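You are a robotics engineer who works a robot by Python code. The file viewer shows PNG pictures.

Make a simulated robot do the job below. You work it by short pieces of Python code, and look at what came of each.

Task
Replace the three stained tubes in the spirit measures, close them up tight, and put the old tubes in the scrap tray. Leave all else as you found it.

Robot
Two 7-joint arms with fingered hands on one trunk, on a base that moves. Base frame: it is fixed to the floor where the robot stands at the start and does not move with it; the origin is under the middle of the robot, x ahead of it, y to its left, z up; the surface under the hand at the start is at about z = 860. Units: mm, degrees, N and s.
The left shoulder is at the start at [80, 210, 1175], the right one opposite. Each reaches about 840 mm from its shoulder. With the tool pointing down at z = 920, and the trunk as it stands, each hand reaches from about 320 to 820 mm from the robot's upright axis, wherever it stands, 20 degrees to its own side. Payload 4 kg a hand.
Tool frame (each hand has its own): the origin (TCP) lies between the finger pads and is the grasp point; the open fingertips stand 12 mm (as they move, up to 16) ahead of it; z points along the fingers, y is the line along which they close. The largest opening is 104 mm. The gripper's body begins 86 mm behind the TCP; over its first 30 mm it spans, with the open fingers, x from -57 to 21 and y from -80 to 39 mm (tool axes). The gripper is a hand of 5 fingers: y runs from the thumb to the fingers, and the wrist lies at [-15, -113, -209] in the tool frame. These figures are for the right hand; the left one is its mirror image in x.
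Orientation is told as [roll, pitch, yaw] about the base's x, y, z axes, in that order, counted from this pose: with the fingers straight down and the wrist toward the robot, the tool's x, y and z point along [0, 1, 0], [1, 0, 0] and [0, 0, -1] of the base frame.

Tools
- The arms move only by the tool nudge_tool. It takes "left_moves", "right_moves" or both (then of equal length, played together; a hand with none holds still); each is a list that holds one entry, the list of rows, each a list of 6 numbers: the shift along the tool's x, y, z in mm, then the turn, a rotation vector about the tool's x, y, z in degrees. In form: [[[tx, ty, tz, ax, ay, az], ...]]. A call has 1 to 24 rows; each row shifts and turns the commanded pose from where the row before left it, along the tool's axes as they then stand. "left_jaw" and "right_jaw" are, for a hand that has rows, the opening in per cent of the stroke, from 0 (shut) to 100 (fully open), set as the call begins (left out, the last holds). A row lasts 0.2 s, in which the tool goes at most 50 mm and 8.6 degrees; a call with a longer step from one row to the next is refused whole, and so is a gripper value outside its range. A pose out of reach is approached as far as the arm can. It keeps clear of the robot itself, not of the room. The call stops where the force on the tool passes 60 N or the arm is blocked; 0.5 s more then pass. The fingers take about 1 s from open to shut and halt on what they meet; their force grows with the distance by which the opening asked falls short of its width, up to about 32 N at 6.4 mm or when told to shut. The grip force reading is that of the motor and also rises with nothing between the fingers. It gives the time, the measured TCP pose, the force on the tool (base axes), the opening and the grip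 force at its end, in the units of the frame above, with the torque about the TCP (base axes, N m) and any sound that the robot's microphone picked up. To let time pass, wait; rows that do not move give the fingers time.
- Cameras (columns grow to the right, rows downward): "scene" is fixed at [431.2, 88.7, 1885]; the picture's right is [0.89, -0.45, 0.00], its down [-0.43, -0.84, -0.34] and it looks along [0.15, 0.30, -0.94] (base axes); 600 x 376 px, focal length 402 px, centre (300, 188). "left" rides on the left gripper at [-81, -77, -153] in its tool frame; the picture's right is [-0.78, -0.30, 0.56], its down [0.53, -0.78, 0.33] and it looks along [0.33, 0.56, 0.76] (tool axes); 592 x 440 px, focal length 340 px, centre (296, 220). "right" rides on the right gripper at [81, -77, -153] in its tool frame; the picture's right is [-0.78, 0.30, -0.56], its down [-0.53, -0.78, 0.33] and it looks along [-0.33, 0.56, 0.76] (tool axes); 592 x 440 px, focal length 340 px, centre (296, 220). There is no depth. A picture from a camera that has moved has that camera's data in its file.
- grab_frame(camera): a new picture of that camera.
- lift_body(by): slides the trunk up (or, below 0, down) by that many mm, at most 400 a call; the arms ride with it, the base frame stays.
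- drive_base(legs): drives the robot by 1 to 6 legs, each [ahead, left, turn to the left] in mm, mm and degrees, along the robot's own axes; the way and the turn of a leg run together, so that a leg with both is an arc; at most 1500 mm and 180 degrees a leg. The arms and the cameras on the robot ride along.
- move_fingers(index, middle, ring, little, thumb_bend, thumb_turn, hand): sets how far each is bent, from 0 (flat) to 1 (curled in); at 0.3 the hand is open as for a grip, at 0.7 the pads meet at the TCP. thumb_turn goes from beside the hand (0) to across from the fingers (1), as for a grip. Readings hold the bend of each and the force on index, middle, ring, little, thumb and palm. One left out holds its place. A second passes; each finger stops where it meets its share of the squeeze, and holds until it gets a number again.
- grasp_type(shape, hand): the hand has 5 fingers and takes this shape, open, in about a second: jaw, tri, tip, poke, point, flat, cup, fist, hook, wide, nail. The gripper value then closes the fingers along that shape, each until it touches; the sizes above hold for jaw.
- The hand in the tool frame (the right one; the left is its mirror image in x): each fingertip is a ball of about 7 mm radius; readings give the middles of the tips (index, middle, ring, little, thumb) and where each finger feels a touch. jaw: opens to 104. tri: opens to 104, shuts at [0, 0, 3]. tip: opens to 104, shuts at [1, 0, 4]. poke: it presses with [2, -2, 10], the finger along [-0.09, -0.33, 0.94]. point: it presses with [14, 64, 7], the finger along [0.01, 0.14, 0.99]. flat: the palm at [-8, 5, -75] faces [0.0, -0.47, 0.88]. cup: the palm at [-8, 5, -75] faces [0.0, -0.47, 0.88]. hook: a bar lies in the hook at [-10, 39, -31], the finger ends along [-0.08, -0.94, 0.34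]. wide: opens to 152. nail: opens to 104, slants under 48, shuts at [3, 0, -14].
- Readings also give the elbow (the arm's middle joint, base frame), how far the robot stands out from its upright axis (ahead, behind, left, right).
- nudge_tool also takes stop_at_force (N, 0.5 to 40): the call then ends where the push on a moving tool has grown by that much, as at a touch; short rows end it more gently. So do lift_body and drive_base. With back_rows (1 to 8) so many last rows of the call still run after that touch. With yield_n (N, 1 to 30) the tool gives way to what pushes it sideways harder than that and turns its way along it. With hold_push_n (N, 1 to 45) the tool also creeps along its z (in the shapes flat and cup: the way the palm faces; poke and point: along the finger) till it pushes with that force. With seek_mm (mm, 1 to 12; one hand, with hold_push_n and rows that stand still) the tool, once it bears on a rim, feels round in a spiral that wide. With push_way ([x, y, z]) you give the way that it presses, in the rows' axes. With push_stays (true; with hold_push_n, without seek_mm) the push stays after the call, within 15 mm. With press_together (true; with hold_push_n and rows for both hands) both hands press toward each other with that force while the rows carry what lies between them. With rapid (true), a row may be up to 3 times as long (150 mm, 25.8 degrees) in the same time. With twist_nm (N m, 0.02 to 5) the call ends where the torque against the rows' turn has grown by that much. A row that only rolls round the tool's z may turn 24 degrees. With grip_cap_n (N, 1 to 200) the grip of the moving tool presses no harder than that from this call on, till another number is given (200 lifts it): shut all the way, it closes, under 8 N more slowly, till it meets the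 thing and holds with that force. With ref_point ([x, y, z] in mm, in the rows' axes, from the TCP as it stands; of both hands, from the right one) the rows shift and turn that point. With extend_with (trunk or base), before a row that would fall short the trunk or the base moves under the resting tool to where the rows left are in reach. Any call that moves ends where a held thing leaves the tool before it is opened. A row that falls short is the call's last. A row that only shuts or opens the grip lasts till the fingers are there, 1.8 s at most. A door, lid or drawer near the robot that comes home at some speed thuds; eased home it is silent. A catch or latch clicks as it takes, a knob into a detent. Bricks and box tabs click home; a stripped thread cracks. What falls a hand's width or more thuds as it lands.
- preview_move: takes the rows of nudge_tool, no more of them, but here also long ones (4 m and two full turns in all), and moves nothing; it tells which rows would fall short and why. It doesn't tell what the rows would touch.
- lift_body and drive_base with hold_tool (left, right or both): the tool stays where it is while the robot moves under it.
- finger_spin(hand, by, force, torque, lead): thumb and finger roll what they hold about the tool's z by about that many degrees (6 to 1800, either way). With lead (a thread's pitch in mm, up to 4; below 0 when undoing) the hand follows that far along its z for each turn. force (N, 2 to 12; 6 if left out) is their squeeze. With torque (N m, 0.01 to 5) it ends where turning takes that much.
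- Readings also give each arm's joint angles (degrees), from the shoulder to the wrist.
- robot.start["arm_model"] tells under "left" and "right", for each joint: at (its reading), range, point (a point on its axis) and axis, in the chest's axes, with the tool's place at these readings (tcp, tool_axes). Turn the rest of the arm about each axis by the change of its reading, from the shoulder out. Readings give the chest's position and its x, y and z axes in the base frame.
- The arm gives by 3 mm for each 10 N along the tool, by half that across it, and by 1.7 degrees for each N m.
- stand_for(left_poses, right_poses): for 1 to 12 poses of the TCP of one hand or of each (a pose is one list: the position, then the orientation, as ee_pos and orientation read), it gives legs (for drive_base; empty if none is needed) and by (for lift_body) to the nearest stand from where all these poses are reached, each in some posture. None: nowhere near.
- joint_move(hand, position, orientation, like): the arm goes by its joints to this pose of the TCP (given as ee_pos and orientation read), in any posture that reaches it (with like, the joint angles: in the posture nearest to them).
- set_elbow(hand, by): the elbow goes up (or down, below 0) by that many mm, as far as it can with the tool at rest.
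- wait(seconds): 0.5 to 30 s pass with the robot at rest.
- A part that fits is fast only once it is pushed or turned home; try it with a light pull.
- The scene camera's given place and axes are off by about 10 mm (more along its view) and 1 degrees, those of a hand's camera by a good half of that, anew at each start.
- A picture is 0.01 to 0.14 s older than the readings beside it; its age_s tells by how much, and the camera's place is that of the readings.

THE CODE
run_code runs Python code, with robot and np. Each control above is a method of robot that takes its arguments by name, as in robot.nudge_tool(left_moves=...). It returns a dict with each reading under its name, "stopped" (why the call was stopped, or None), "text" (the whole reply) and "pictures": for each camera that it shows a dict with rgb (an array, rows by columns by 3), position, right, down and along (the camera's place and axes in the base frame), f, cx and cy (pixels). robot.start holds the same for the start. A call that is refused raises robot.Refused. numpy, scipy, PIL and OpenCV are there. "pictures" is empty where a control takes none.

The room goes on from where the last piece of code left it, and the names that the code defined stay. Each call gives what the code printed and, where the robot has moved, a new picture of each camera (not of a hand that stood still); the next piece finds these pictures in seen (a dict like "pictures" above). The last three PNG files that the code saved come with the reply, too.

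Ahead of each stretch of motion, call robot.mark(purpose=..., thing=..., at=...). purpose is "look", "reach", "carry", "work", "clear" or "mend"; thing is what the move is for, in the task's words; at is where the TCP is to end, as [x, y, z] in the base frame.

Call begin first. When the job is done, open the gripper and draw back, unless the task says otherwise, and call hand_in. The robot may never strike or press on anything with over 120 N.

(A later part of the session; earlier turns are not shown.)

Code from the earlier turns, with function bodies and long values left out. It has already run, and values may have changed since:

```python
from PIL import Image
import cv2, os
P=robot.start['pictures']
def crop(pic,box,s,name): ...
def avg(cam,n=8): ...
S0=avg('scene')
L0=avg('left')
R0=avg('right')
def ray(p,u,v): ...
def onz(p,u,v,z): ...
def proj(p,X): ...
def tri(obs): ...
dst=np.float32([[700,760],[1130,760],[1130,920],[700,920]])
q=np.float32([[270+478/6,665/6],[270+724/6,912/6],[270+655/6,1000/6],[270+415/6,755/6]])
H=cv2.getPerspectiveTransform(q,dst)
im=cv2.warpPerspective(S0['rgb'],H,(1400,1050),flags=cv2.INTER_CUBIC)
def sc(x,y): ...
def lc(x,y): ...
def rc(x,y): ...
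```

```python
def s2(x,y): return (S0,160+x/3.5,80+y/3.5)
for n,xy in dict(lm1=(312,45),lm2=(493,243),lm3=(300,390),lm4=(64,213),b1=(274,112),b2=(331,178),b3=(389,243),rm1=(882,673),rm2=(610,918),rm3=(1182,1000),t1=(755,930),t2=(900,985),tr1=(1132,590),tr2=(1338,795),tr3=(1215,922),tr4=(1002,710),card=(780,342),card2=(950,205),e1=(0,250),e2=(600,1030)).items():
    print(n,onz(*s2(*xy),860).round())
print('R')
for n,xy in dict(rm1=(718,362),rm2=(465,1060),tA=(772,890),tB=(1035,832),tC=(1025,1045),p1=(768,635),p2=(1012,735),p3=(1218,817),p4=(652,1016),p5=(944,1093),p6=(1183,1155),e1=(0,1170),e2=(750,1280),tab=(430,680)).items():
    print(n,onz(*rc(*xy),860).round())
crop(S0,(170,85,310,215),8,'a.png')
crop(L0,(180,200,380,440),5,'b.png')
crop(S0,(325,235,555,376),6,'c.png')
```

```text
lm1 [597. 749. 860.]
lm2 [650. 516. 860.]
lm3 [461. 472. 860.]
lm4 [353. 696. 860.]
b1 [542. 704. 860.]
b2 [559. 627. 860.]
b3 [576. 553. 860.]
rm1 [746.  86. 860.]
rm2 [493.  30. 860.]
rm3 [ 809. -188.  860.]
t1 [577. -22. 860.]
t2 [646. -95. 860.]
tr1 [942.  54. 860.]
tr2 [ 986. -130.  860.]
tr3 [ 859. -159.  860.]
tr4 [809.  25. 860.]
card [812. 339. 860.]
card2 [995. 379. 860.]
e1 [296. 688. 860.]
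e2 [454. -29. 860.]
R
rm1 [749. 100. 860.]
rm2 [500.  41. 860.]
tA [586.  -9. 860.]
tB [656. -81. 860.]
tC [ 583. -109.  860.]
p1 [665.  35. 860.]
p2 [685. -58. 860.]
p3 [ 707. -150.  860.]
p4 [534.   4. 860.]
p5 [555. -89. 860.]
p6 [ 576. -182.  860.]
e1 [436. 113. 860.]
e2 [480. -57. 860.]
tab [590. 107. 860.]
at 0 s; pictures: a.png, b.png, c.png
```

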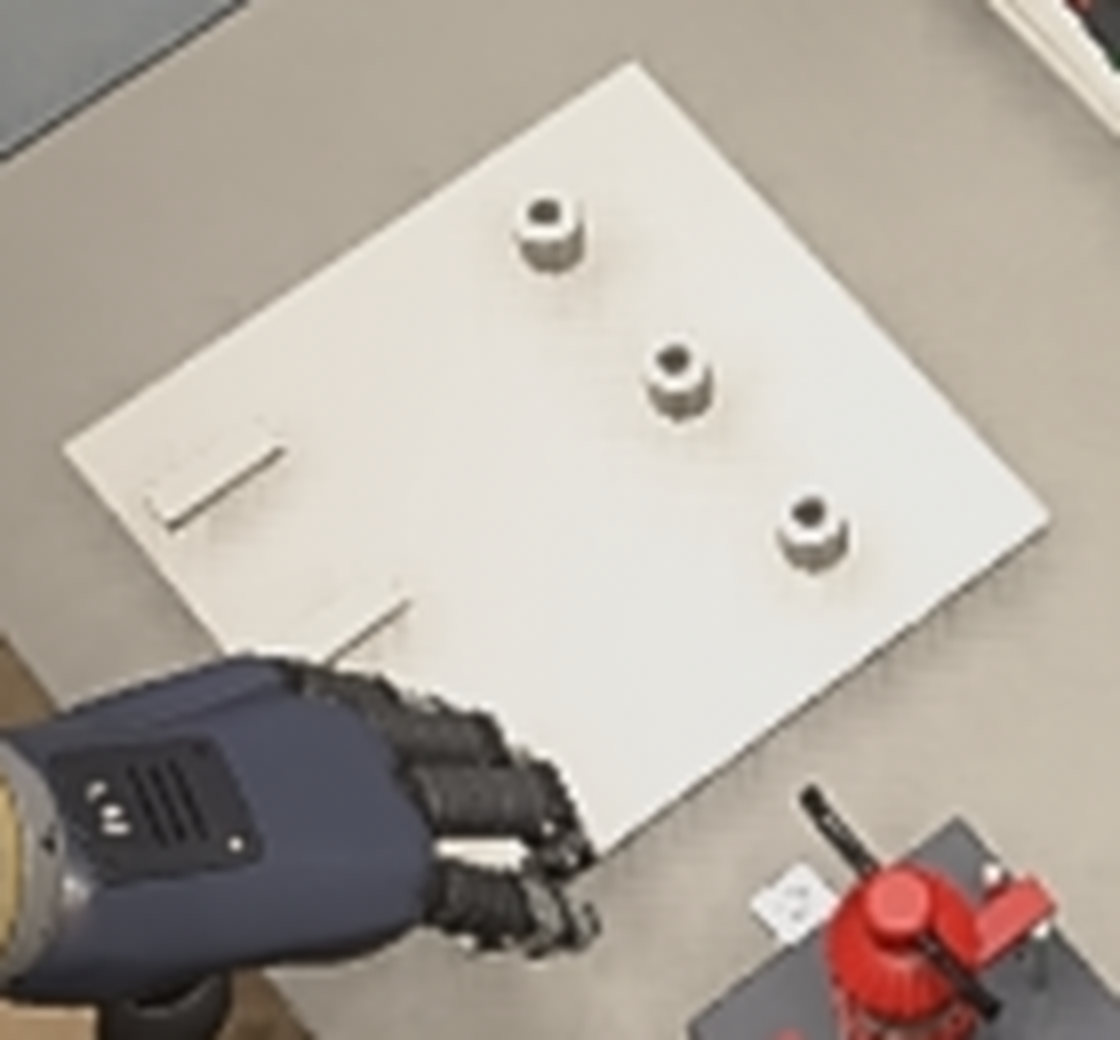

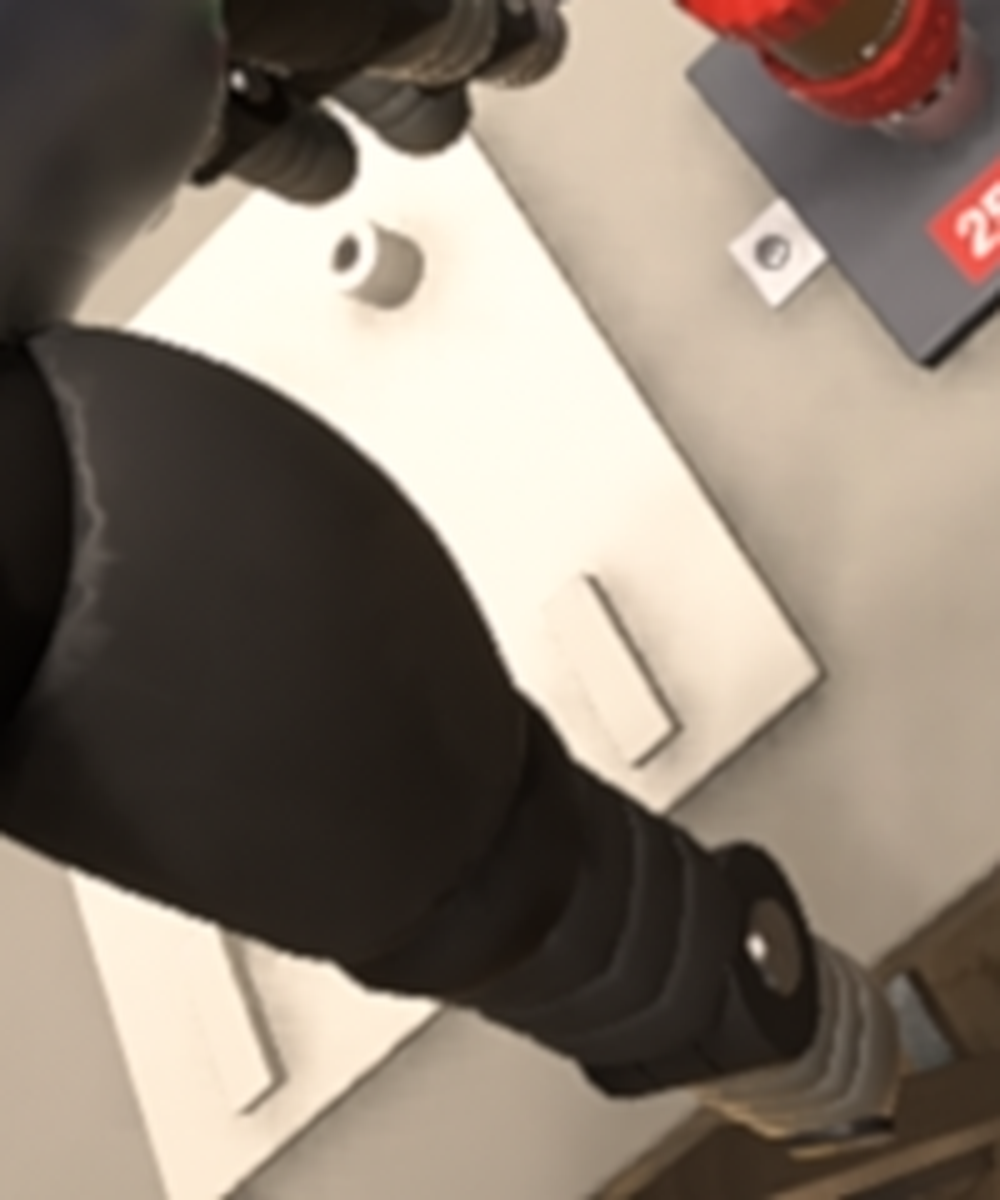

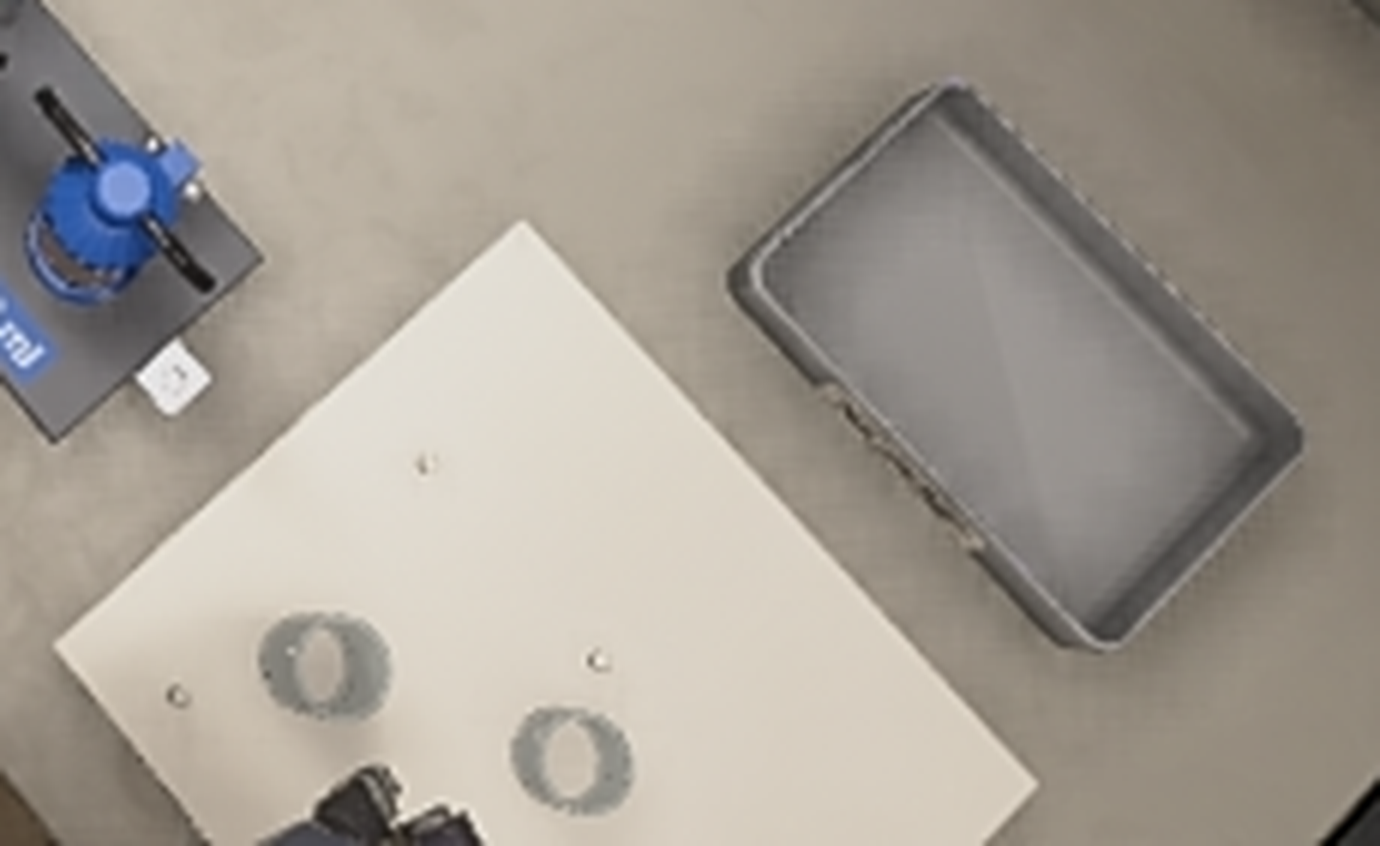

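```python
from scipy.spatial.transform import Rotation as Rot
from scipy.optimize import least_squares
RB=np.array([[0,1,0],[1,0,0],[0,0,-1.]]).T
def o2R(o): return Rot.from_euler('xyz',o,degrees=True).as_matrix()@RB
def R2o(R): return Rot.from_matrix(R@RB.T).as_euler('xyz',degrees=True)
AM=robot.start['arm_model']
def rod(a,t):
    K=np.array([[0,-a[2],a[1]],[a[2],0,-a[0]],[-a[1],a[0],0]]); return np.eye(3)+np.sin(t)*K+(1-np.cos(t))*K@K
def fk(h,q,full=False):
    m=AM[h];R=np.eye(3);t=np.zeros(3);pts=[]
    for i in range(7):
        a=np.array(m['axis'][i]);a=a/np.linalg.norm(a);p=np.array(m['point'][i])
        pts.append(R@p+t)
        Ri=rod(a,np.radians(q[i]-m['at'][i]))
        t=R@(p-Ri@p)+t;R=R@Ri
    P=R@np.array(m['tcp'])+t;Rt=R@np.array(m['tool_axes']).T
    return (P,Rt,pts) if full else (P,Rt)
def ik(h,P,R,q0):
    rg=np.array(AM[h]['range']);q0=np.clip(q0,rg[:,0]+1.1,rg[:,1]-1.1)
    def f(q):
        p,r=fk(h,q);return np.r_[p-P,Rot.from_matrix(r@R.T).as_rotvec()*300,(q-q0)*0.01]
    s=least_squares(f,q0,bounds=(rg[:,0]+1,rg[:,1]-1),max_nfev=60)
    return s.x,np.linalg.norm(s.fun[:6])
import time
t=time.time()
for h,name,P in [('left','red',(470,205,1005)),('left','blue',(470,-5,1030)),('left','blue hi',(470,-5,1100)),('right','red',(470,205,960)),('right','red hi',(470,205,1080)),('right','blue hi',(470,-5,1130)),('right','tray',(720,-270,920))]:
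  for lift in (60,160):
    ok=[]
    for d in (1,-1):
        q=np.array(AM[h]['at'])
        for yaw in range(0,d*181,d*15):
            q,e=ik(h,np.array(P)-[0,0,1175+lift],o2R([0,0,yaw]),q)
            if e<2: ok.append(yaw)
    print(h,name,lift,sorted(set(ok)))
print(time.time()-t)
```

```text
left red 60 [-180, -165, -150, -135, -120, -105, -90, -75, -60, -45, -30, -15, 0, 15, 30, 45, 60, 75, 90, 105, 120, 135]
left red 160 [-180, -165, -150, -135, -120, -105, -90, -75, -60, -45, -30, -15, 0, 15, 30, 45, 60, 75, 90, 105, 120, 135, 150, 165, 180]
left blue 60 [-180, -165, -150, -135, -120, -105, -90, -75, -60, -45, -30, -15, 0, 15, 30, 45, 60, 75, 90, 105, 120]
left blue 160 [-180, -165, -150, -135, -120, -105, -90, -75, -60, -45, -30, -15, 0, 15, 30, 45, 60, 75, 90, 105, 120]
left blue hi 60 [-180, -165, -150, -135, -120, -105, -90, -75, -60, -45, -30, -15, 0, 15, 30, 45, 60, 75, 90, 105]
left blue hi 160 [-180, -165, -150, -135, -120, -105, -90, -75, -60, -45, -30, -15, 0, 15, 30, 45, 60, 75, 90, 105, 120]
right red 60 [-45, -30, -15, 0, 15, 30, 45, 60, 75, 90, 105, 120, 135]
right red 160 [-45, -30, -15, 0, 15, 30, 45, 60, 75, 90, 105, 120]
right red hi 60 [-45, -30, -15, 0, 15, 30, 45, 60, 75, 90, 105, 120, 135]
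right red hi 160 [-45, -30, -15, 0, 15, 30, 45, 60, 75, 90, 105, 120, 135]
right blue hi 60 [-120, -105, -90, -75, -60, -45, -30, -15, 0, 15, 30, 45, 60, 75, 90, 105, 120, 135, 150]
right blue hi 160 [-150, -135, -120, -105, -90, -75, -60, -45, -30, -15, 0, 15, 30, 45, 60, 75, 90, 105, 120, 135, 150, 165, 180]
right tray 60 [-60, -45, -30, -15, 0, 15, 30]
right tray 160 [-45, -30, -15, 0, 15]
22.265151739120483
at 0 s; pictures: none, as the robot has not moved
```

```python
VIEWS={}
def keep(name,st,cams=('left','right'),n=4):
    for c in cams:
        p=avg(c,n)
        if c!='scene':
            p['P']=np.array(st[c+'_ee_pos'],float);p['R']=o2R(st[c+'_orientation'])
        p['cam']=c
        VIEWS[name+'_'+c[0]]=p
keep('v0',robot.start,('left','right','scene'))
robot.mark(purpose='reach',thing='spirit measures',at=[396,500,1178])
st=robot.lift_body(by=80)
keep('v1',st)
st=robot.drive_base(legs=[[102,26,12.5]])
print(st['text'])
keep('v2',st,('left','right','scene'))
```

```text
time: 3.4
left_ee_pos: [398.7, 496.1, 1177.4]
left_orientation: [-0.2, 0.2, 12.6]
left_ft_force: [0.6, 0.5, 0.5]
left_moment: [-0.01, -0.01, -0.01]
left_finger_gap: 103.6
left_finger_force: 0.1
left_shape: jaw
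left_bend: [0.3, 0.3, 0.3, 0.3, 0.3, 0.97]
left_finger forces: [0.0, 0.1, 0.1, 0.0, 0.1, 0.0]
left_fingertips: [[-6.0, 57.9, 3.7], [10.5, 59.1, 4.0], [28.4, 59.6, 0.0], [43.5, 56.6, -18.4], [-0.2, -59.5, 2.5]]
left_joint angles: [72.6, 67.8, -31.6, 112.3, 68.6, -115.4, 12.6]
left_elbow: [145.0, 534.1, 1125.0]
right_ee_pos: [585.8, 122.4, 1204.7]
right_orientation: [-0.1, 0.1, 12.6]
right_ft_force: [-0.4, 0.4, 0.2]
right_moment: [0.04, 0.0, 0.0]
right_finger_gap: 103.6
right_finger_force: 0.1
right_shape: jaw
right_bend: [0.3, 0.3, 0.3, 0.3, 0.3, 0.97]
right_finger forces: [0.0, 0.0, 0.1, 0.1, 0.0, 0.0]
right_fingertips: [[5.8, 57.2, 3.3], [-11.0, 58.5, 4.5], [-28.0, 58.6, 0.2], [-42.4, 57.0, -18.7], [0.5, -59.4, 2.0]]
right_joint angles: [-50.0, 72.1, 25.3, 94.7, -50.1, -115.6, -7.8]
right_elbow: [347.2, 103.2, 1147.9]
trunk travel left (down, up): [-630.0, 210.0]
robot x, y, heading: [99.0, 39.8, 12.6]
stands out: [569.0, 270.0, 542.0, 298.0]
chest position: [101.5, 39.7, 1254.3]
chest axes: [[0.9757, 0.2191, -0.0025], [-0.2191, 0.9757, -0.002], [0.002, 0.0025, 1.0]]
at 3 s; pictures: scene, right, left
```

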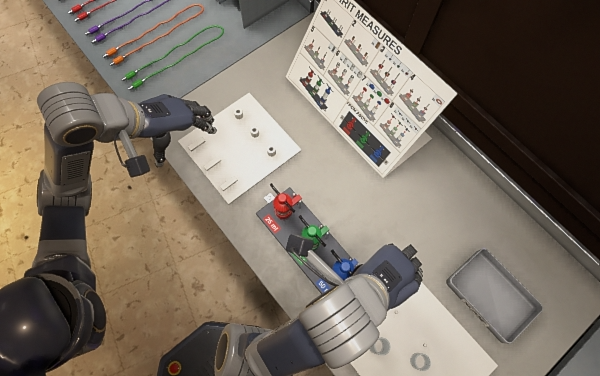

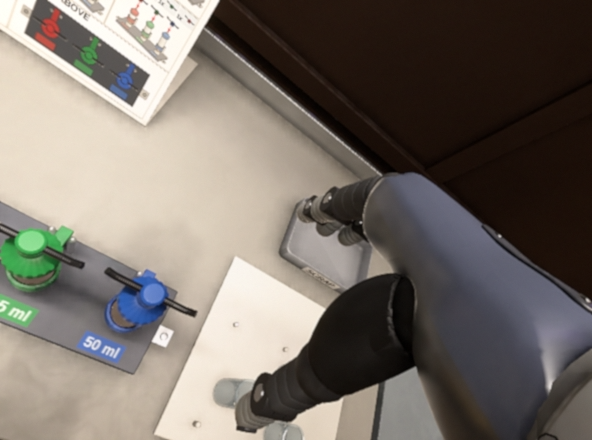

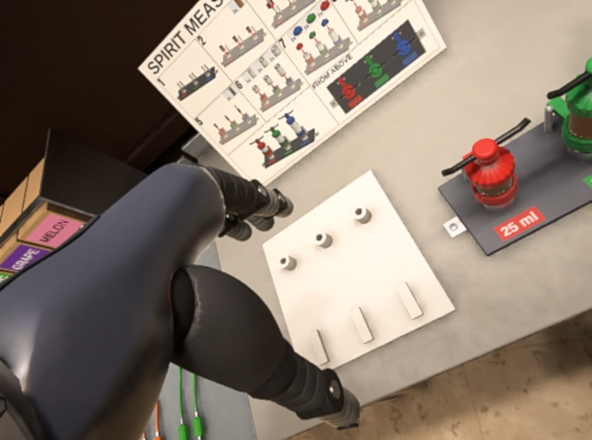

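```python
CAL={'left':np.zeros(6),'right':np.zeros(6),'scene':np.zeros(6)}
def cal(p,C=None):
    C=CAL if C is None else C
    c=C[p['cam']]
    A=np.stack([p['right'],p['down'],p['along']],1)
    u,_,vt=np.linalg.svd(A);A=u@vt
    A2=A@Rot.from_rotvec(np.radians(c[3:])).as_matrix()
    q=dict(p);q['position']=p['position']+A@c[:3];q['right'],q['down'],q['along']=A2.T
    return q
def V(n): return cal(VIEWS[n])
def ortho(p,X,ax,half,res):
    g=np.arange(-half,half+1e-6,res)
    G=X[None,None]+g[None,:,None]*ax[0]+g[:,None,None]*ax[1]
    uv=proj(p,G).astype(np.float32)
    im=cv2.remap(p['rgb'],uv[...,0]-0.5,uv[...,1]-0.5,cv2.INTER_CUBIC,borderValue=0)
    return im
HZ=(np.array([0,-1.,0]),np.array([-1.,0,0]))
def montage(ims,cols,name,labels=None):
    h=max(i.shape[0] for i in ims);w=max(i.shape[1] for i in ims)
    M=np.zeros(((len(ims)+cols-1)//cols*(h+4),cols*(w+4),3),np.uint8)
    for k,i in enumerate(ims):
        i=np.ascontiguousarray(i).copy()
        if labels: cv2.putText(i,labels[k],(2,12),0,0.42,(255,255,0),1)
        y=k//cols*(h+4);x=k%cols*(w+4);M[y:y+i.shape[0],x:x+i.shape[1]]=i
    Image.fromarray(M).save(name)
montage([VIEWS[k]['rgb'] for k in ('v1_l','v1_r')],2,'a.png')
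crop(VIEWS['v2_l'],(130,0,460,200),4.5,'b.png')
crop(VIEWS['v2_l'],(420,50,592,270),6,'c.png')
```

```text
at 3 s; pictures: a.png, b.png, c.png
```

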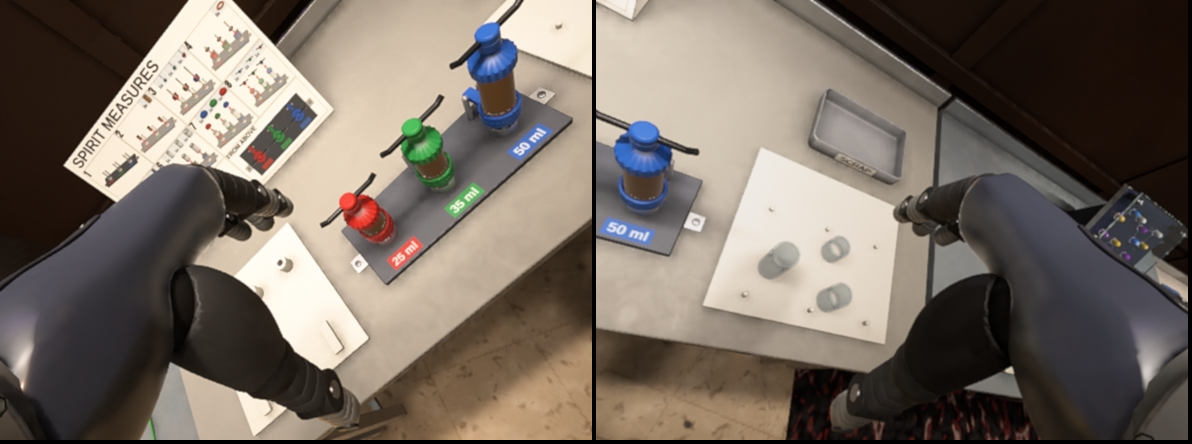

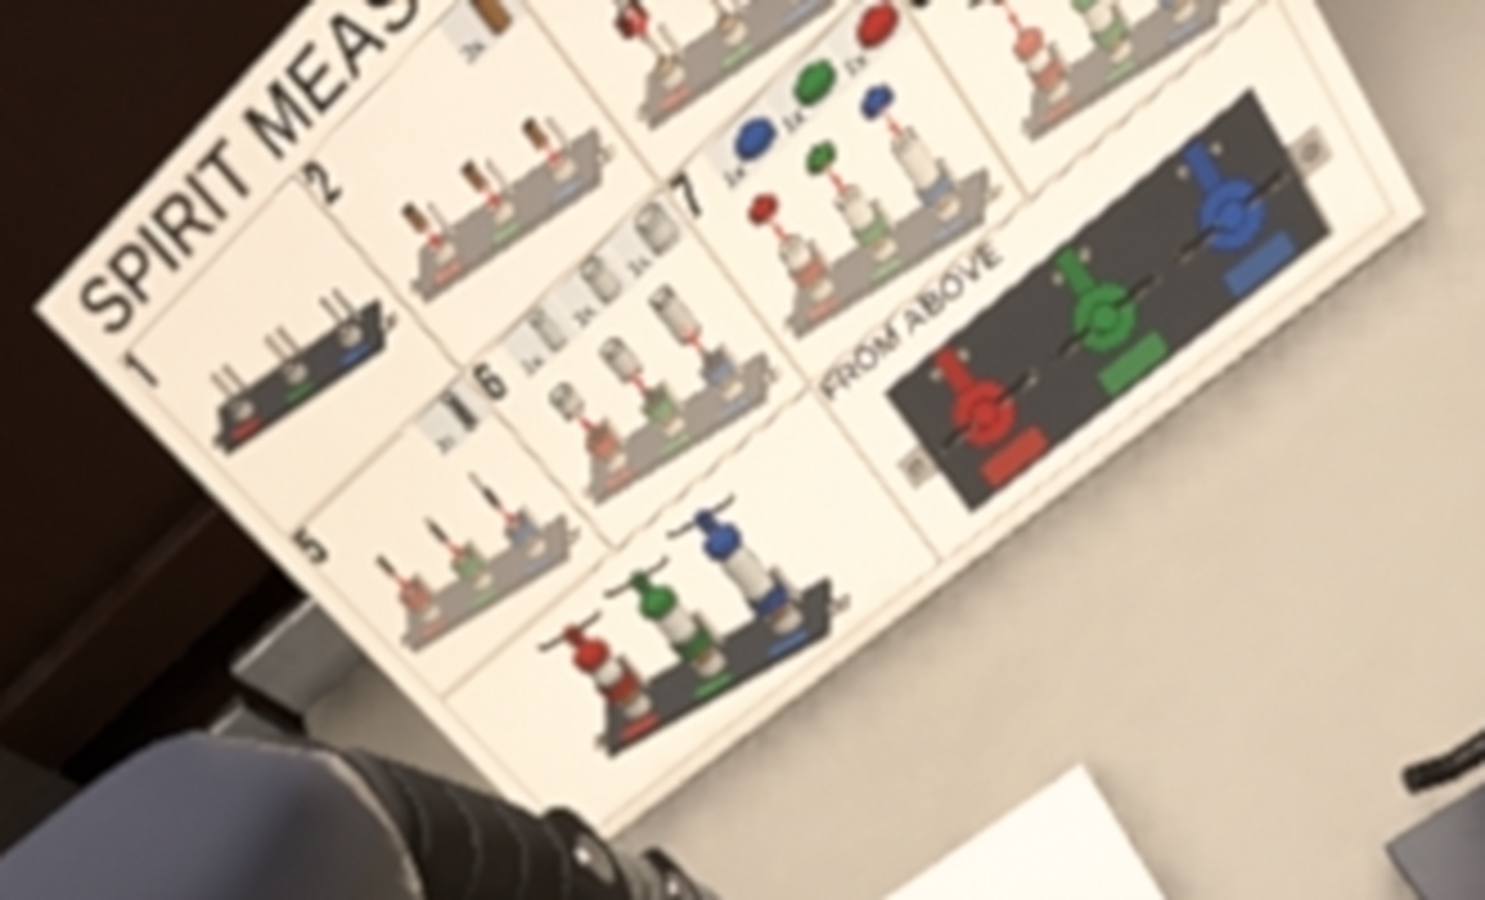

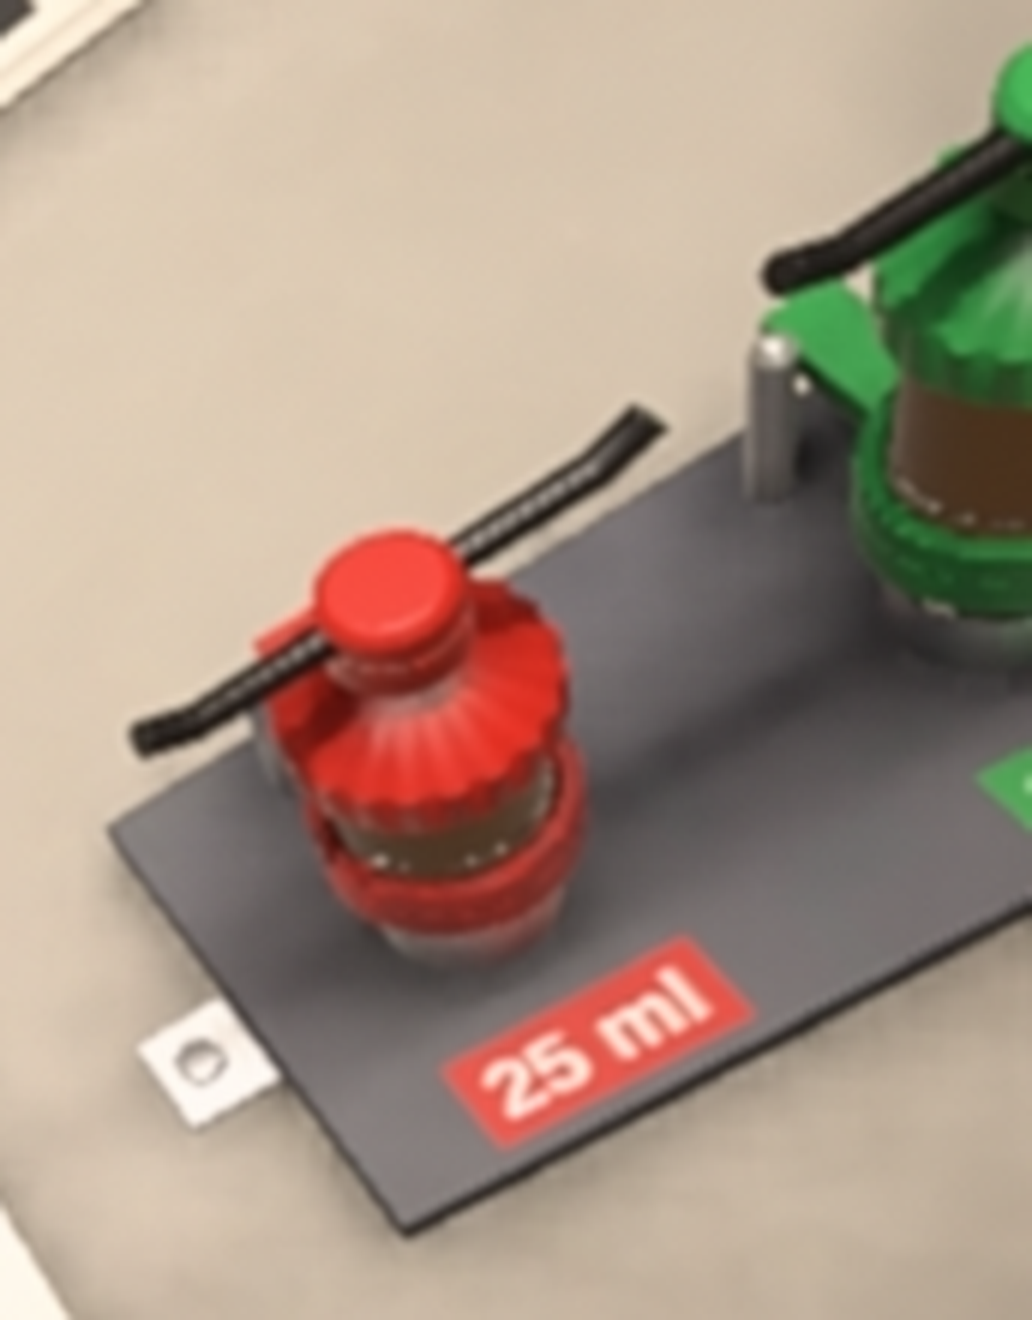

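```python
PTS={}   # name: dict(X,ax,half,ref,uv)
def addpt(n,ref,u,v,z=None,X=None,half=14,ax=HZ):
    X=onz(V(ref),u,v,z) if X is None else np.array(X,float)
    PTS[n]=dict(X=X,ax=ax,half=half,ref=ref,obs={ref:np.array([u,v],float)})
addpt('lab25','v0_l',280+476/4.5,1066/4.5,868,half=22)
addpt('lab35','v0_l',280+780/4.5,786/4.5,868,half=22)
addpt('lab50','v0_l',280+1120/4.5,474/4.5,868,half=22)
addpt('tabL','v0_l',280+246/4.5,1127/4.5,863,half=14)
addpt('tabR','v0_r',430/4,30+680/4,863,half=14)
addpt('cFL','v0_l',280+385/4.5,1218/4.5,868,half=12)
addpt('cFR','v0_r',308/4,30+822/4,868,half=12)
addpt('cBR','v0_r',457/4,30+495/4,868,half=12)
addpt('rm1','v0_r',718/4,30+362/4,862,half=18)
addpt('rm2','v0_r',465/4,30+1060/4,862,half=18)
addpt('lm2','v2_l',130+1083/4.5,763/4.5,862,half=18)
addpt('lm3','v0_l',180+825/5,200+675/5,862,half=18)
addpt('kR','v2_l',420+390/6,50+590/6,1005,half=12)
addpt('kG','v0_l',280+480/4.5,360/4.5,1019,half=12)
addpt('kB','v0_r',190/4,30+168/4,1043,half=12)
# card plane
c1=tri([(V('v0_l'),210.8,135),(V('v2_l'),130+885/4.5,392/4.5),(V('v0_s'),270+478/6,665/6)])
c2=tri([(V('v0_l'),270.3,65.3),(V('v2_l'),130+1252/4.5,90/4.5),(V('v0_s'),270+724/6,912/6)])
c3=tri([(V('v0_l'),236,156.5),(V('v2_l'),130+970/4.5,512/4.5),(V('v0_s'),270+415/6,755/6)])
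c4=tri([(V('v0_l'),13.5,144.3),(V('v2_l'),130+35/4.5,306/4.5)])
print(c1,c2,c3,c4)
e1=c2[0]-c1[0];e1/=np.linalg.norm(e1);e2=c3[0]-c1[0];e2-=e1*(e1@e2);e2/=np.linalg.norm(e2);nn=np.cross(e1,e2)
def oncard(ref,u,v):
    o,d=ray(V(ref),u,v);return o+d*((c1[0]-o)@nn)/(d@nn)
for n,(x,y) in dict(cR=(985,415),cG=(1105,318),cB=(1232,215),c7=(815,82),c1=(295,375),cS=(130,270),c7b=(880,240)).items():
    u,v=130+x/4.5,y/4.5
    addpt(n,'v2_l',u,v,X=oncard('v2_l',u,v),half=24,ax=(e1,e2))
def gray(im):
    g=im.astype(np.float32); return g
def match(n,vn,srch=16,res=0.5,thr=0.8):
    d=PTS[n];p=V(vn);pr=V(d['ref']);ax=d['ax'];nn=np.cross(*ax)
    uv=proj(p,d['X'])
    if (d['X']-p['position'])@p['along']<50 or not(6<uv[0]<p['rgb'].shape[1]-6 and 6<uv[1]<p['rgb'].shape[0]-6): return None
    o,dd=ray(pr,*d['obs'][d['ref']]);Xr=o+dd*((d['X']-o)@nn)/(dd@nn)
    T=gray(ortho(pr,Xr,ax,d['half'],res));I=gray(ortho(p,d['X'],ax,d['half']+srch,res))
    T=cv2.GaussianBlur(T,(0,0),1.0);I=cv2.GaussianBlur(I,(0,0),1.0)
    c=cv2.matchTemplate(I,T,cv2.TM_CCOEFF_NORMED);iy,ix=np.unravel_index(c.argmax(),c.shape)
    if c.max()<thr or min(ix,iy)==0 or max(ix,iy)>=c.shape[0]-1: return None
    sx=0.5*(c[iy,ix-1]-c[iy,ix+1])/(c[iy,ix-1]-2*c[iy,ix]+c[iy,ix+1]);sy=0.5*(c[iy-1,ix]-c[iy+1,ix])/(c[iy-1,ix]-2*c[iy,ix]+c[iy+1,ix])
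    X=d['X']+ax[0]*((ix+sx)*res-srch)+ax[1]*((iy+sy)*res-srch)
    return proj(p,X),c.max()
def matchall(views,srch=16,thr=0.8,names=None,quiet=False):
    for n in (names or PTS):
        d=PTS[n];s=''
        for vn in views:
            if vn==d['ref']: continue
            r=match(n,vn,srch,thr=thr)
            if r is None: d['obs'].pop(vn,None)
            else: d['obs'][vn]=r[0];s+=f' {vn}:{r[1]:.2f}'
        if not quiet: print(n,s)
matchall(list(VIEWS),srch=22)
```

```text
(array([806.9, 535.1, 928.6]), [0.5, 4.1, 4.6]) (array([844.2, 381.7, 926.8]), [3.4, 2.9, 6.2]) (array([775.7, 527.6, 882.2]), [0.6, 4.6, 4.4]) (array([ 882.3,  800.1, 1118.7]), [0.0, 0.0])
lab25  v0_s:0.81 v1_l:0.99 v2_l:0.96 v2_s:0.82
lab35  v0_s:0.83 v1_l:0.98
lab50  v0_r:0.89 v0_s:0.85 v1_l:0.99 v1_r:0.94 v2_r:0.85
tabL  v0_s:0.81 v1_l:0.98 v2_l:0.95 v2_s:0.81
tabR  v0_s:0.91 v1_l:0.84 v1_r:0.98 v2_r:0.94
cFL  v0_s:0.93 v1_l:0.99 v2_l:0.95 v2_s:0.94
cFR  v0_l:0.85 v0_s:0.93 v1_l:0.95 v1_r:0.99 v2_r:0.93
cBR  v0_s:0.98 v1_r:1.00 v2_r:0.93
rm1  v0_s:0.99 v1_r:1.00 v2_r:0.99
rm2  v0_s:0.98 v1_r:0.99
lm2  v0_s:0.98 v1_l:0.81 v2_s:0.98
lm3  v1_l:0.96 v2_l:0.95 v2_s:0.91
kR  v0_l:0.90 v1_l:0.95
kG  v1_l:0.93
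kB  v1_r:0.95
cR  v0_l:0.99 v0_s:0.94 v1_l:0.98 v2_r:0.98 v2_s:0.94
cG  v0_l:0.97 v0_s:0.91 v1_l:0.98 v2_r:0.97 v2_s:0.91
cB  v0_l:0.98 v0_s:0.92 v1_l:0.98 v2_r:0.97 v2_s:0.92
c7  v0_l:0.85 v0_s:0.82 v1_l:0.84 v2_s:0.82
c1  v0_l:1.00 v0_s:0.99 v1_l:1.00 v2_s:0.99
cS  v0_l:1.00 v1_l:1.00
c7b  v0_l:0.99 v0_s:0.98 v1_l:0.99 v2_s:0.98
at 3 s; pictures: none, as the robot has not moved
```

```python
DP={}
def ba(pose_sig=(0.5,0.08),verbose=True,extra=None):
    names=[n for n in PTS if len(PTS[n]['obs'])>=2]
    vs=[v for v in VIEWS if VIEWS[v]['cam']!='scene' and any(v in PTS[n]['obs'] for n in names)]
    cams=['left','right','scene']
    x0=np.r_[np.concatenate([CAL[c] for c in cams]),np.zeros(6*len(vs)),np.concatenate([PTS[n]['X'] for n in names])]
    k0=18+6*len(vs)
    def f(x,ret=False):
        C={c:x[6*i:6*i+6] for i,c in enumerate(cams)}
        W={}
        for v in VIEWS:
            q={k:VIEWS[v][k] for k in ('position','right','down','along','f','cx','cy','cam')}
            if v in vs:
                j=18+6*vs.index(v);q=cal(q,{q['cam']:C[q['cam']]+x[j:j+6]})
            else: q=cal(q,C)
            W[v]=q
        r=[];lab=[]
        for i,n in enumerate(names):
            X=x[k0+3*i:k0+3*i+3]
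            for v,uv in PTS[n]['obs'].items():
                r.append((proj(W[v],X)-uv)/0.35);lab.append((n,v))
        if ret: return lab,np.array(r)*0.35
        r=np.concatenate(r);r=np.sign(r)*np.sqrt(2*4*(np.sqrt(1+r*r/4)-1)+1e-14)
        pr=[C['left']/[3,3,3,.4,.4,.4],C['right']/[3,3,3,.4,.4,.4],C['scene']/[8,8,12,.8,.8,.8],(x[18:k0].reshape(-1,6)/np.repeat(pose_sig,3)).ravel()]
        if extra: pr.append(extra(W,{n:x[k0+3*i:k0+3*i+3] for i,n in enumerate(names)}))
        return np.concatenate([r]+pr)
    s=least_squares(f,x0,x_scale='jac',max_nfev=25)
    x=s.x
    for i,c in enumerate(cams): CAL[c]=x[6*i:6*i+6].copy()
    for i,n in enumerate(names): PTS[n]['X']=x[k0+3*i:k0+3*i+3].copy()
    lab,r=f(x,True);cov=np.linalg.inv(s.jac.T@s.jac);sd=np.sqrt(np.diag(cov))
    if verbose:
        for i,c in enumerate(cams): print(c,CAL[c].round(2),sd[6*i:6*i+6].round(2))
        print('rms',np.sqrt((r**2).mean()).round(2),[(l,e.round(1)) for l,e in zip(lab,r) if np.abs(e).max()>0.9])
        for i,n in enumerate(names): print(n,PTS[n]['X'].round(1),sd[k0+3*i:k0+3*i+3].round(1))
        for j,v in enumerate(vs): DP[v]=x[18+6*j:24+6*j]
for n in PTS: PTS[n]['obs'].pop('v2_s',None) if 'v0_s' in PTS[n]['obs'] else None
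PTS['kR']['obs']['v0_s']=np.array(sc(338,218)[1:]);PTS['kG']['obs']['v0_s']=np.array(sc(577,484)[1:]);PTS['kB']['obs']['v0_s']=np.array(sc(844,770)[1:])
def lev(W,X):
    return np.array([(X['lab25'][2]-X['lab50'][2])/.2,(X['lab35'][2]-X['lab50'][2])/.2,(X['tabL'][2]-X['tabR'][2])/.3,(X['rm1'][2]-X['rm2'][2])/.5,(X['lm2'][2]-X['rm2'][2])/.5,(X['lm3'][2]-X['rm2'][2])/.5])
ba(extra=lev)
def over(vn,curves,box,s,name=None,pts=()):
    p=V(vn) if isinstance(vn,str) else vn
    im=Image.fromarray(p['rgb']).crop(box);im=np.array(im.resize((int(im.width*s),int(im.height*s)),Image.BICUBIC))
    for c in curves:
        uv=(proj(p,np.array(c))-box[:2])*s
        cv2.polylines(im,[np.round((uv-0.5)*16).astype(np.int32)],False,(255,255,0),1,cv2.LINE_AA,4)
    for X in pts:
        uv=(proj(p,np.array(X))-box[:2])*s
        cv2.drawMarker(im,(int(uv[0]),int(uv[1])),(0,255,255),cv2.MARKER_CROSS,10,1)
    if name: Image.fromarray(im).save(name)
    return im
def ball(p,X,r):
    d=X-p['position'];d/=np.linalg.norm(d);a=np.cross(d,[0.1,0.2,1]);a/=np.linalg.norm(a);b=np.cross(d,a)
    t=np.linspace(0,2*np.pi,40)[:,None];return X+r*(a*np.cos(t)+b*np.sin(t))
def circ(c,r,z=None):
    t=np.linspace(0,2*np.pi,60);return np.c_[c[0]+r*np.cos(t),c[1]+r*np.sin(t),np.full(60,c[2] if z is None else z)]
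ims=[]
for h in ('left','right'):
    p=V('v2_'+h[0]);ims.append(over(p,[ball(p,p['P']+p['R']@np.array(t),7) for t in st[h+'_fingertips']],(200,160,400,440),3.5))
montage(ims,2,'a.png')
```

```text
left [ 2.1  -2.79  0.33 -0.01 -0.21 -0.12] [2.07 2.09 2.06 0.23 0.19 0.19]
right [ 3.02 -2.16  0.98  0.51  0.1   0.39] [2.36 2.31 2.2  0.24 0.24 0.2 ]
scene [ 0.81  4.55 15.15  0.88  0.38 -0.67] [3.89 3.83 3.84 0.22 0.25 0.22]
rms 0.27 [(('cFR', 'v0_l'), array([ 1.6, -0.5])), (('lm2', 'v1_l'), array([-1.3, -2. ]))]
lab25 [499.8 363.6 866.8] [2.7 2.4 3.2]
lab35 [523.8 261.1 866.8] [2.7 2.4 3.2]
lab50 [547.4 158.2 866.8] [2.8 2.6 3.2]
tabL [523.9 433.2 861. ] [2.8 2.6 3.4]
tabR [599.9 107.8 861. ] [3.1 2.8 3.4]
cFL [477.8 407.3 859.3] [2.7 2.4 3.7]
cFR [548.  109.5 856.1] [2.9 2.7 3.3]
cBR [656.6 134.8 861.6] [3.4 2.9 3.6]
rm1 [760.1  99.8 862.5] [4.  3.2 3.4]
rm2 [508.7  41.2 862.4] [2.8 2.8 3.4]
lm2 [662.  520.5 862.3] [3.5 3.1 3.5]
lm3 [418.8 462.9 862.5] [2.5 2.4 3.4]
kR [ 537.   372.5 1000.2] [2.6 2.3 2.8]
kG [ 561.8  270.7 1014.4] [2.7 2.3 2.8]
kB [ 586.3  168.6 1034.8] [2.8 2.5 3.1]
cR [806.1 511.9 899.8] [4.2 3.4 3.7]
cG [818.5 458.7 900.3] [4.2 3.3 3.6]
cB [831.  405.8 900.5] [4.2 3.3 3.6]
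c7 [ 872.7  510.2 1012.3] [4.4 3.5 3.3]
c1 [ 848.3  725.9 1055.2] [4.5 4.2 3.3]
cS [ 877.5  755.2 1110. ] [5.9 5.2 3.5]
c7b [843.5 515.9 964.9] [4.3 3.5 3.4]
at 3 s; pictures: a.png
```

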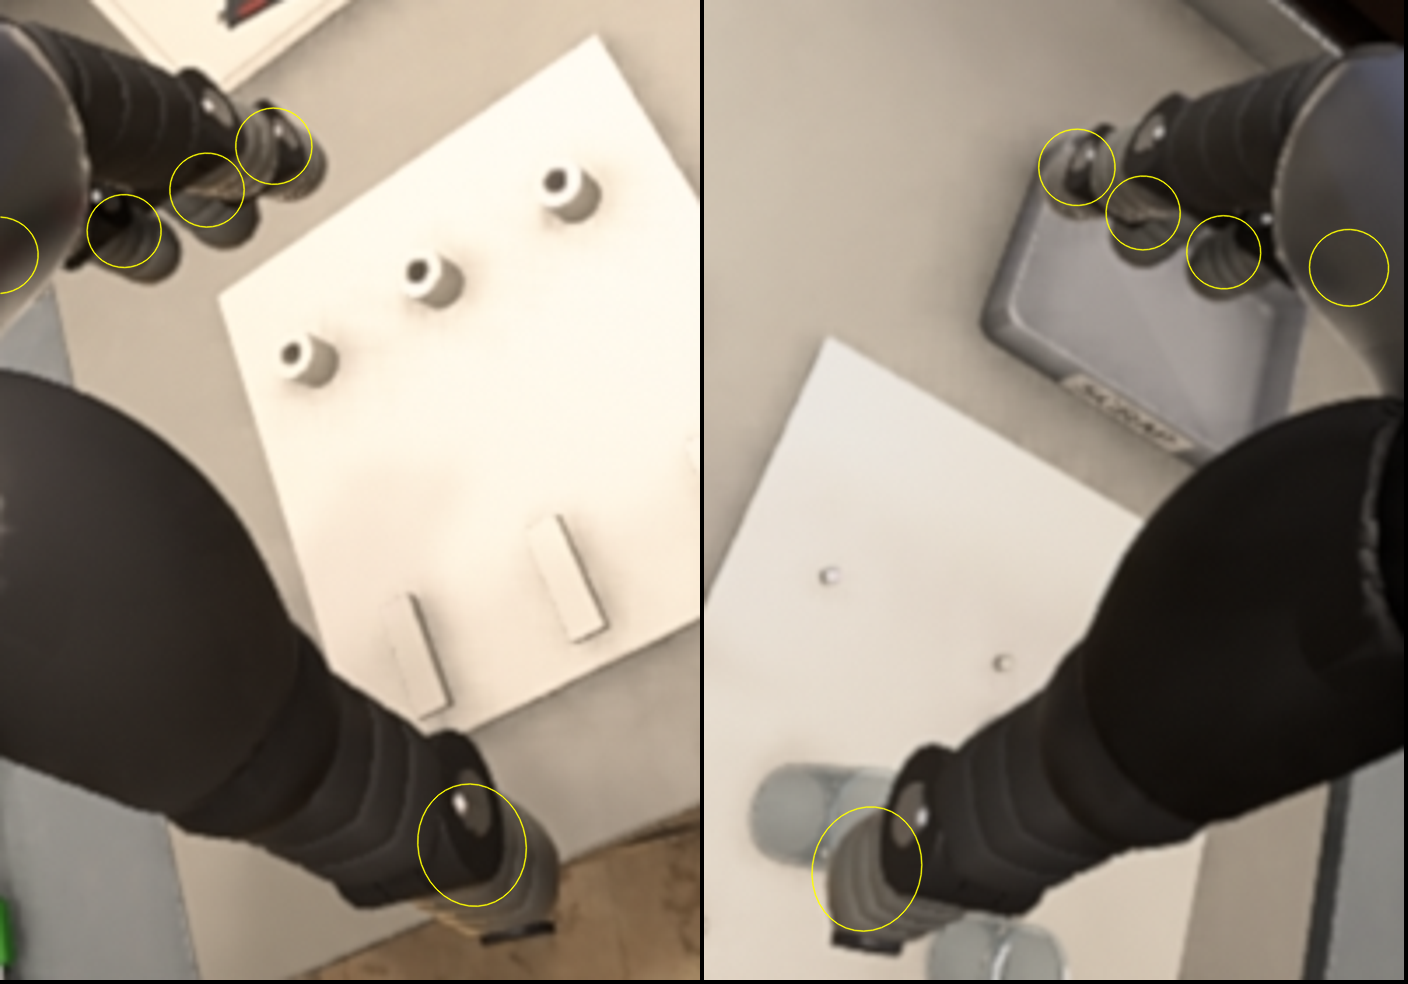

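```python
TIPS=[]
for h,L in (('left',{0:(294,166),1:(226,214),2:(148,250),4:(507,880)}),('right',{0:(368,185),1:(440,232),2:(520,266),4:(176,885)})):
    p=VIEWS['v2_'+h[0]]
    for k,(x,y) in L.items(): TIPS.append(('v2_'+h[0],p['P']+p['R']@np.array(st[h+'_fingertips'][k]),np.array([200+x/3.5,160+y/3.5]),1.5 if k<4 else 3))
def ex(W,X): return np.concatenate([lev(W,X)]+[(proj(W[v],P)-uv)/s for v,P,uv,s in TIPS])
for n in ('cFL','cFR','cBR'): PTS.pop(n)
PTS['lm2']['obs'].pop('v1_l')
matchall([v for v in VIEWS if v!='v2_s'],srch=5,names=[n for n in PTS if n[0]!='k' and n!='lm2'],quiet=True)
ba(extra=ex)
ims=[]
for h in ('left','right'):
    p=V('v2_'+h[0]);ims.append(over(p,[ball(p,p['P']+p['R']@np.array(t),7) for t in st[h+'_fingertips']],(200,160,400,440),3.5))
montage(ims,2,'a.png')
def model(k):
    X=PTS[k]['X'];zt=X[2]
    return [circ(X,11,zt-1),circ(X,11,zt-14),circ(X,23,zt-33),circ(X,23,zt-43),circ(X,23,915),circ(X,23,903)]
over('v0_r',model('kB'),(0,40,130,200),7,'b.png');
over('v0_l',model('kR')+model('kG')+model('kB'),(280,0,540,240),5,'c.png');
```

```text
left [-1.61 -6.13  0.65 -0.14 -0.19  0.04] [0.91 1.06 1.21 0.2  0.17 0.13]
right [ 2.82 -5.07 -0.72  0.49  0.22  0.5 ] [1.   1.01 1.45 0.22 0.21 0.14]
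scene [ 2.22  2.64 13.55  0.97  0.38 -0.48] [3.73 3.58 2.5  0.22 0.23 0.15]
rms 0.12 []
lab25 [502.5 365.7 869.1] [1.4 1.  2.6]
lab35 [526.2 263.2 869.1] [1.5 0.9 2.6]
lab50 [549.4 160.3 869.1] [1.6 1.  2.6]
tabL [526.6 435.3 863.5] [1.6 1.2 2.8]
tabR [601.8 109.7 863.5] [1.8 1.1 2.8]
rm1 [761.  101.2 866.5] [2.6 1.3 2.8]
rm2 [510.2  43.4 866.4] [1.5 1.3 2.8]
lm2 [665.2 522.2 866.4] [2.2 1.7 2.8]
lm3 [421.3 464.8 866.4] [1.3 1.3 2.8]
kR [ 540.   374.3 1002.5] [1.3 0.8 2.1]
kG [ 564.1  272.4 1017.1] [1.6 0.7 2.1]
kB [ 587.9  170.3 1037.7] [1.7 1.  2.5]
cR [809.4 513.8 901.3] [2.9 1.8 3.1]
cG [821.8 460.6 901.7] [2.9 1.6 3.1]
cB [834.4 407.5 901.6] [2.9 1.4 3.1]
c7 [ 876.7  511.9 1013.5] [3.1 1.7 2.6]
c1 [ 852.7  728.1 1057. ] [3.2 2.8 2.6]
cS [ 881.5  756.8 1112. ] [5.  4.  2.8]
c7b [847.3 517.8 966.1] [3.  1.8 2.8]
at 3 s; pictures: a.png, b.png, c.png
```

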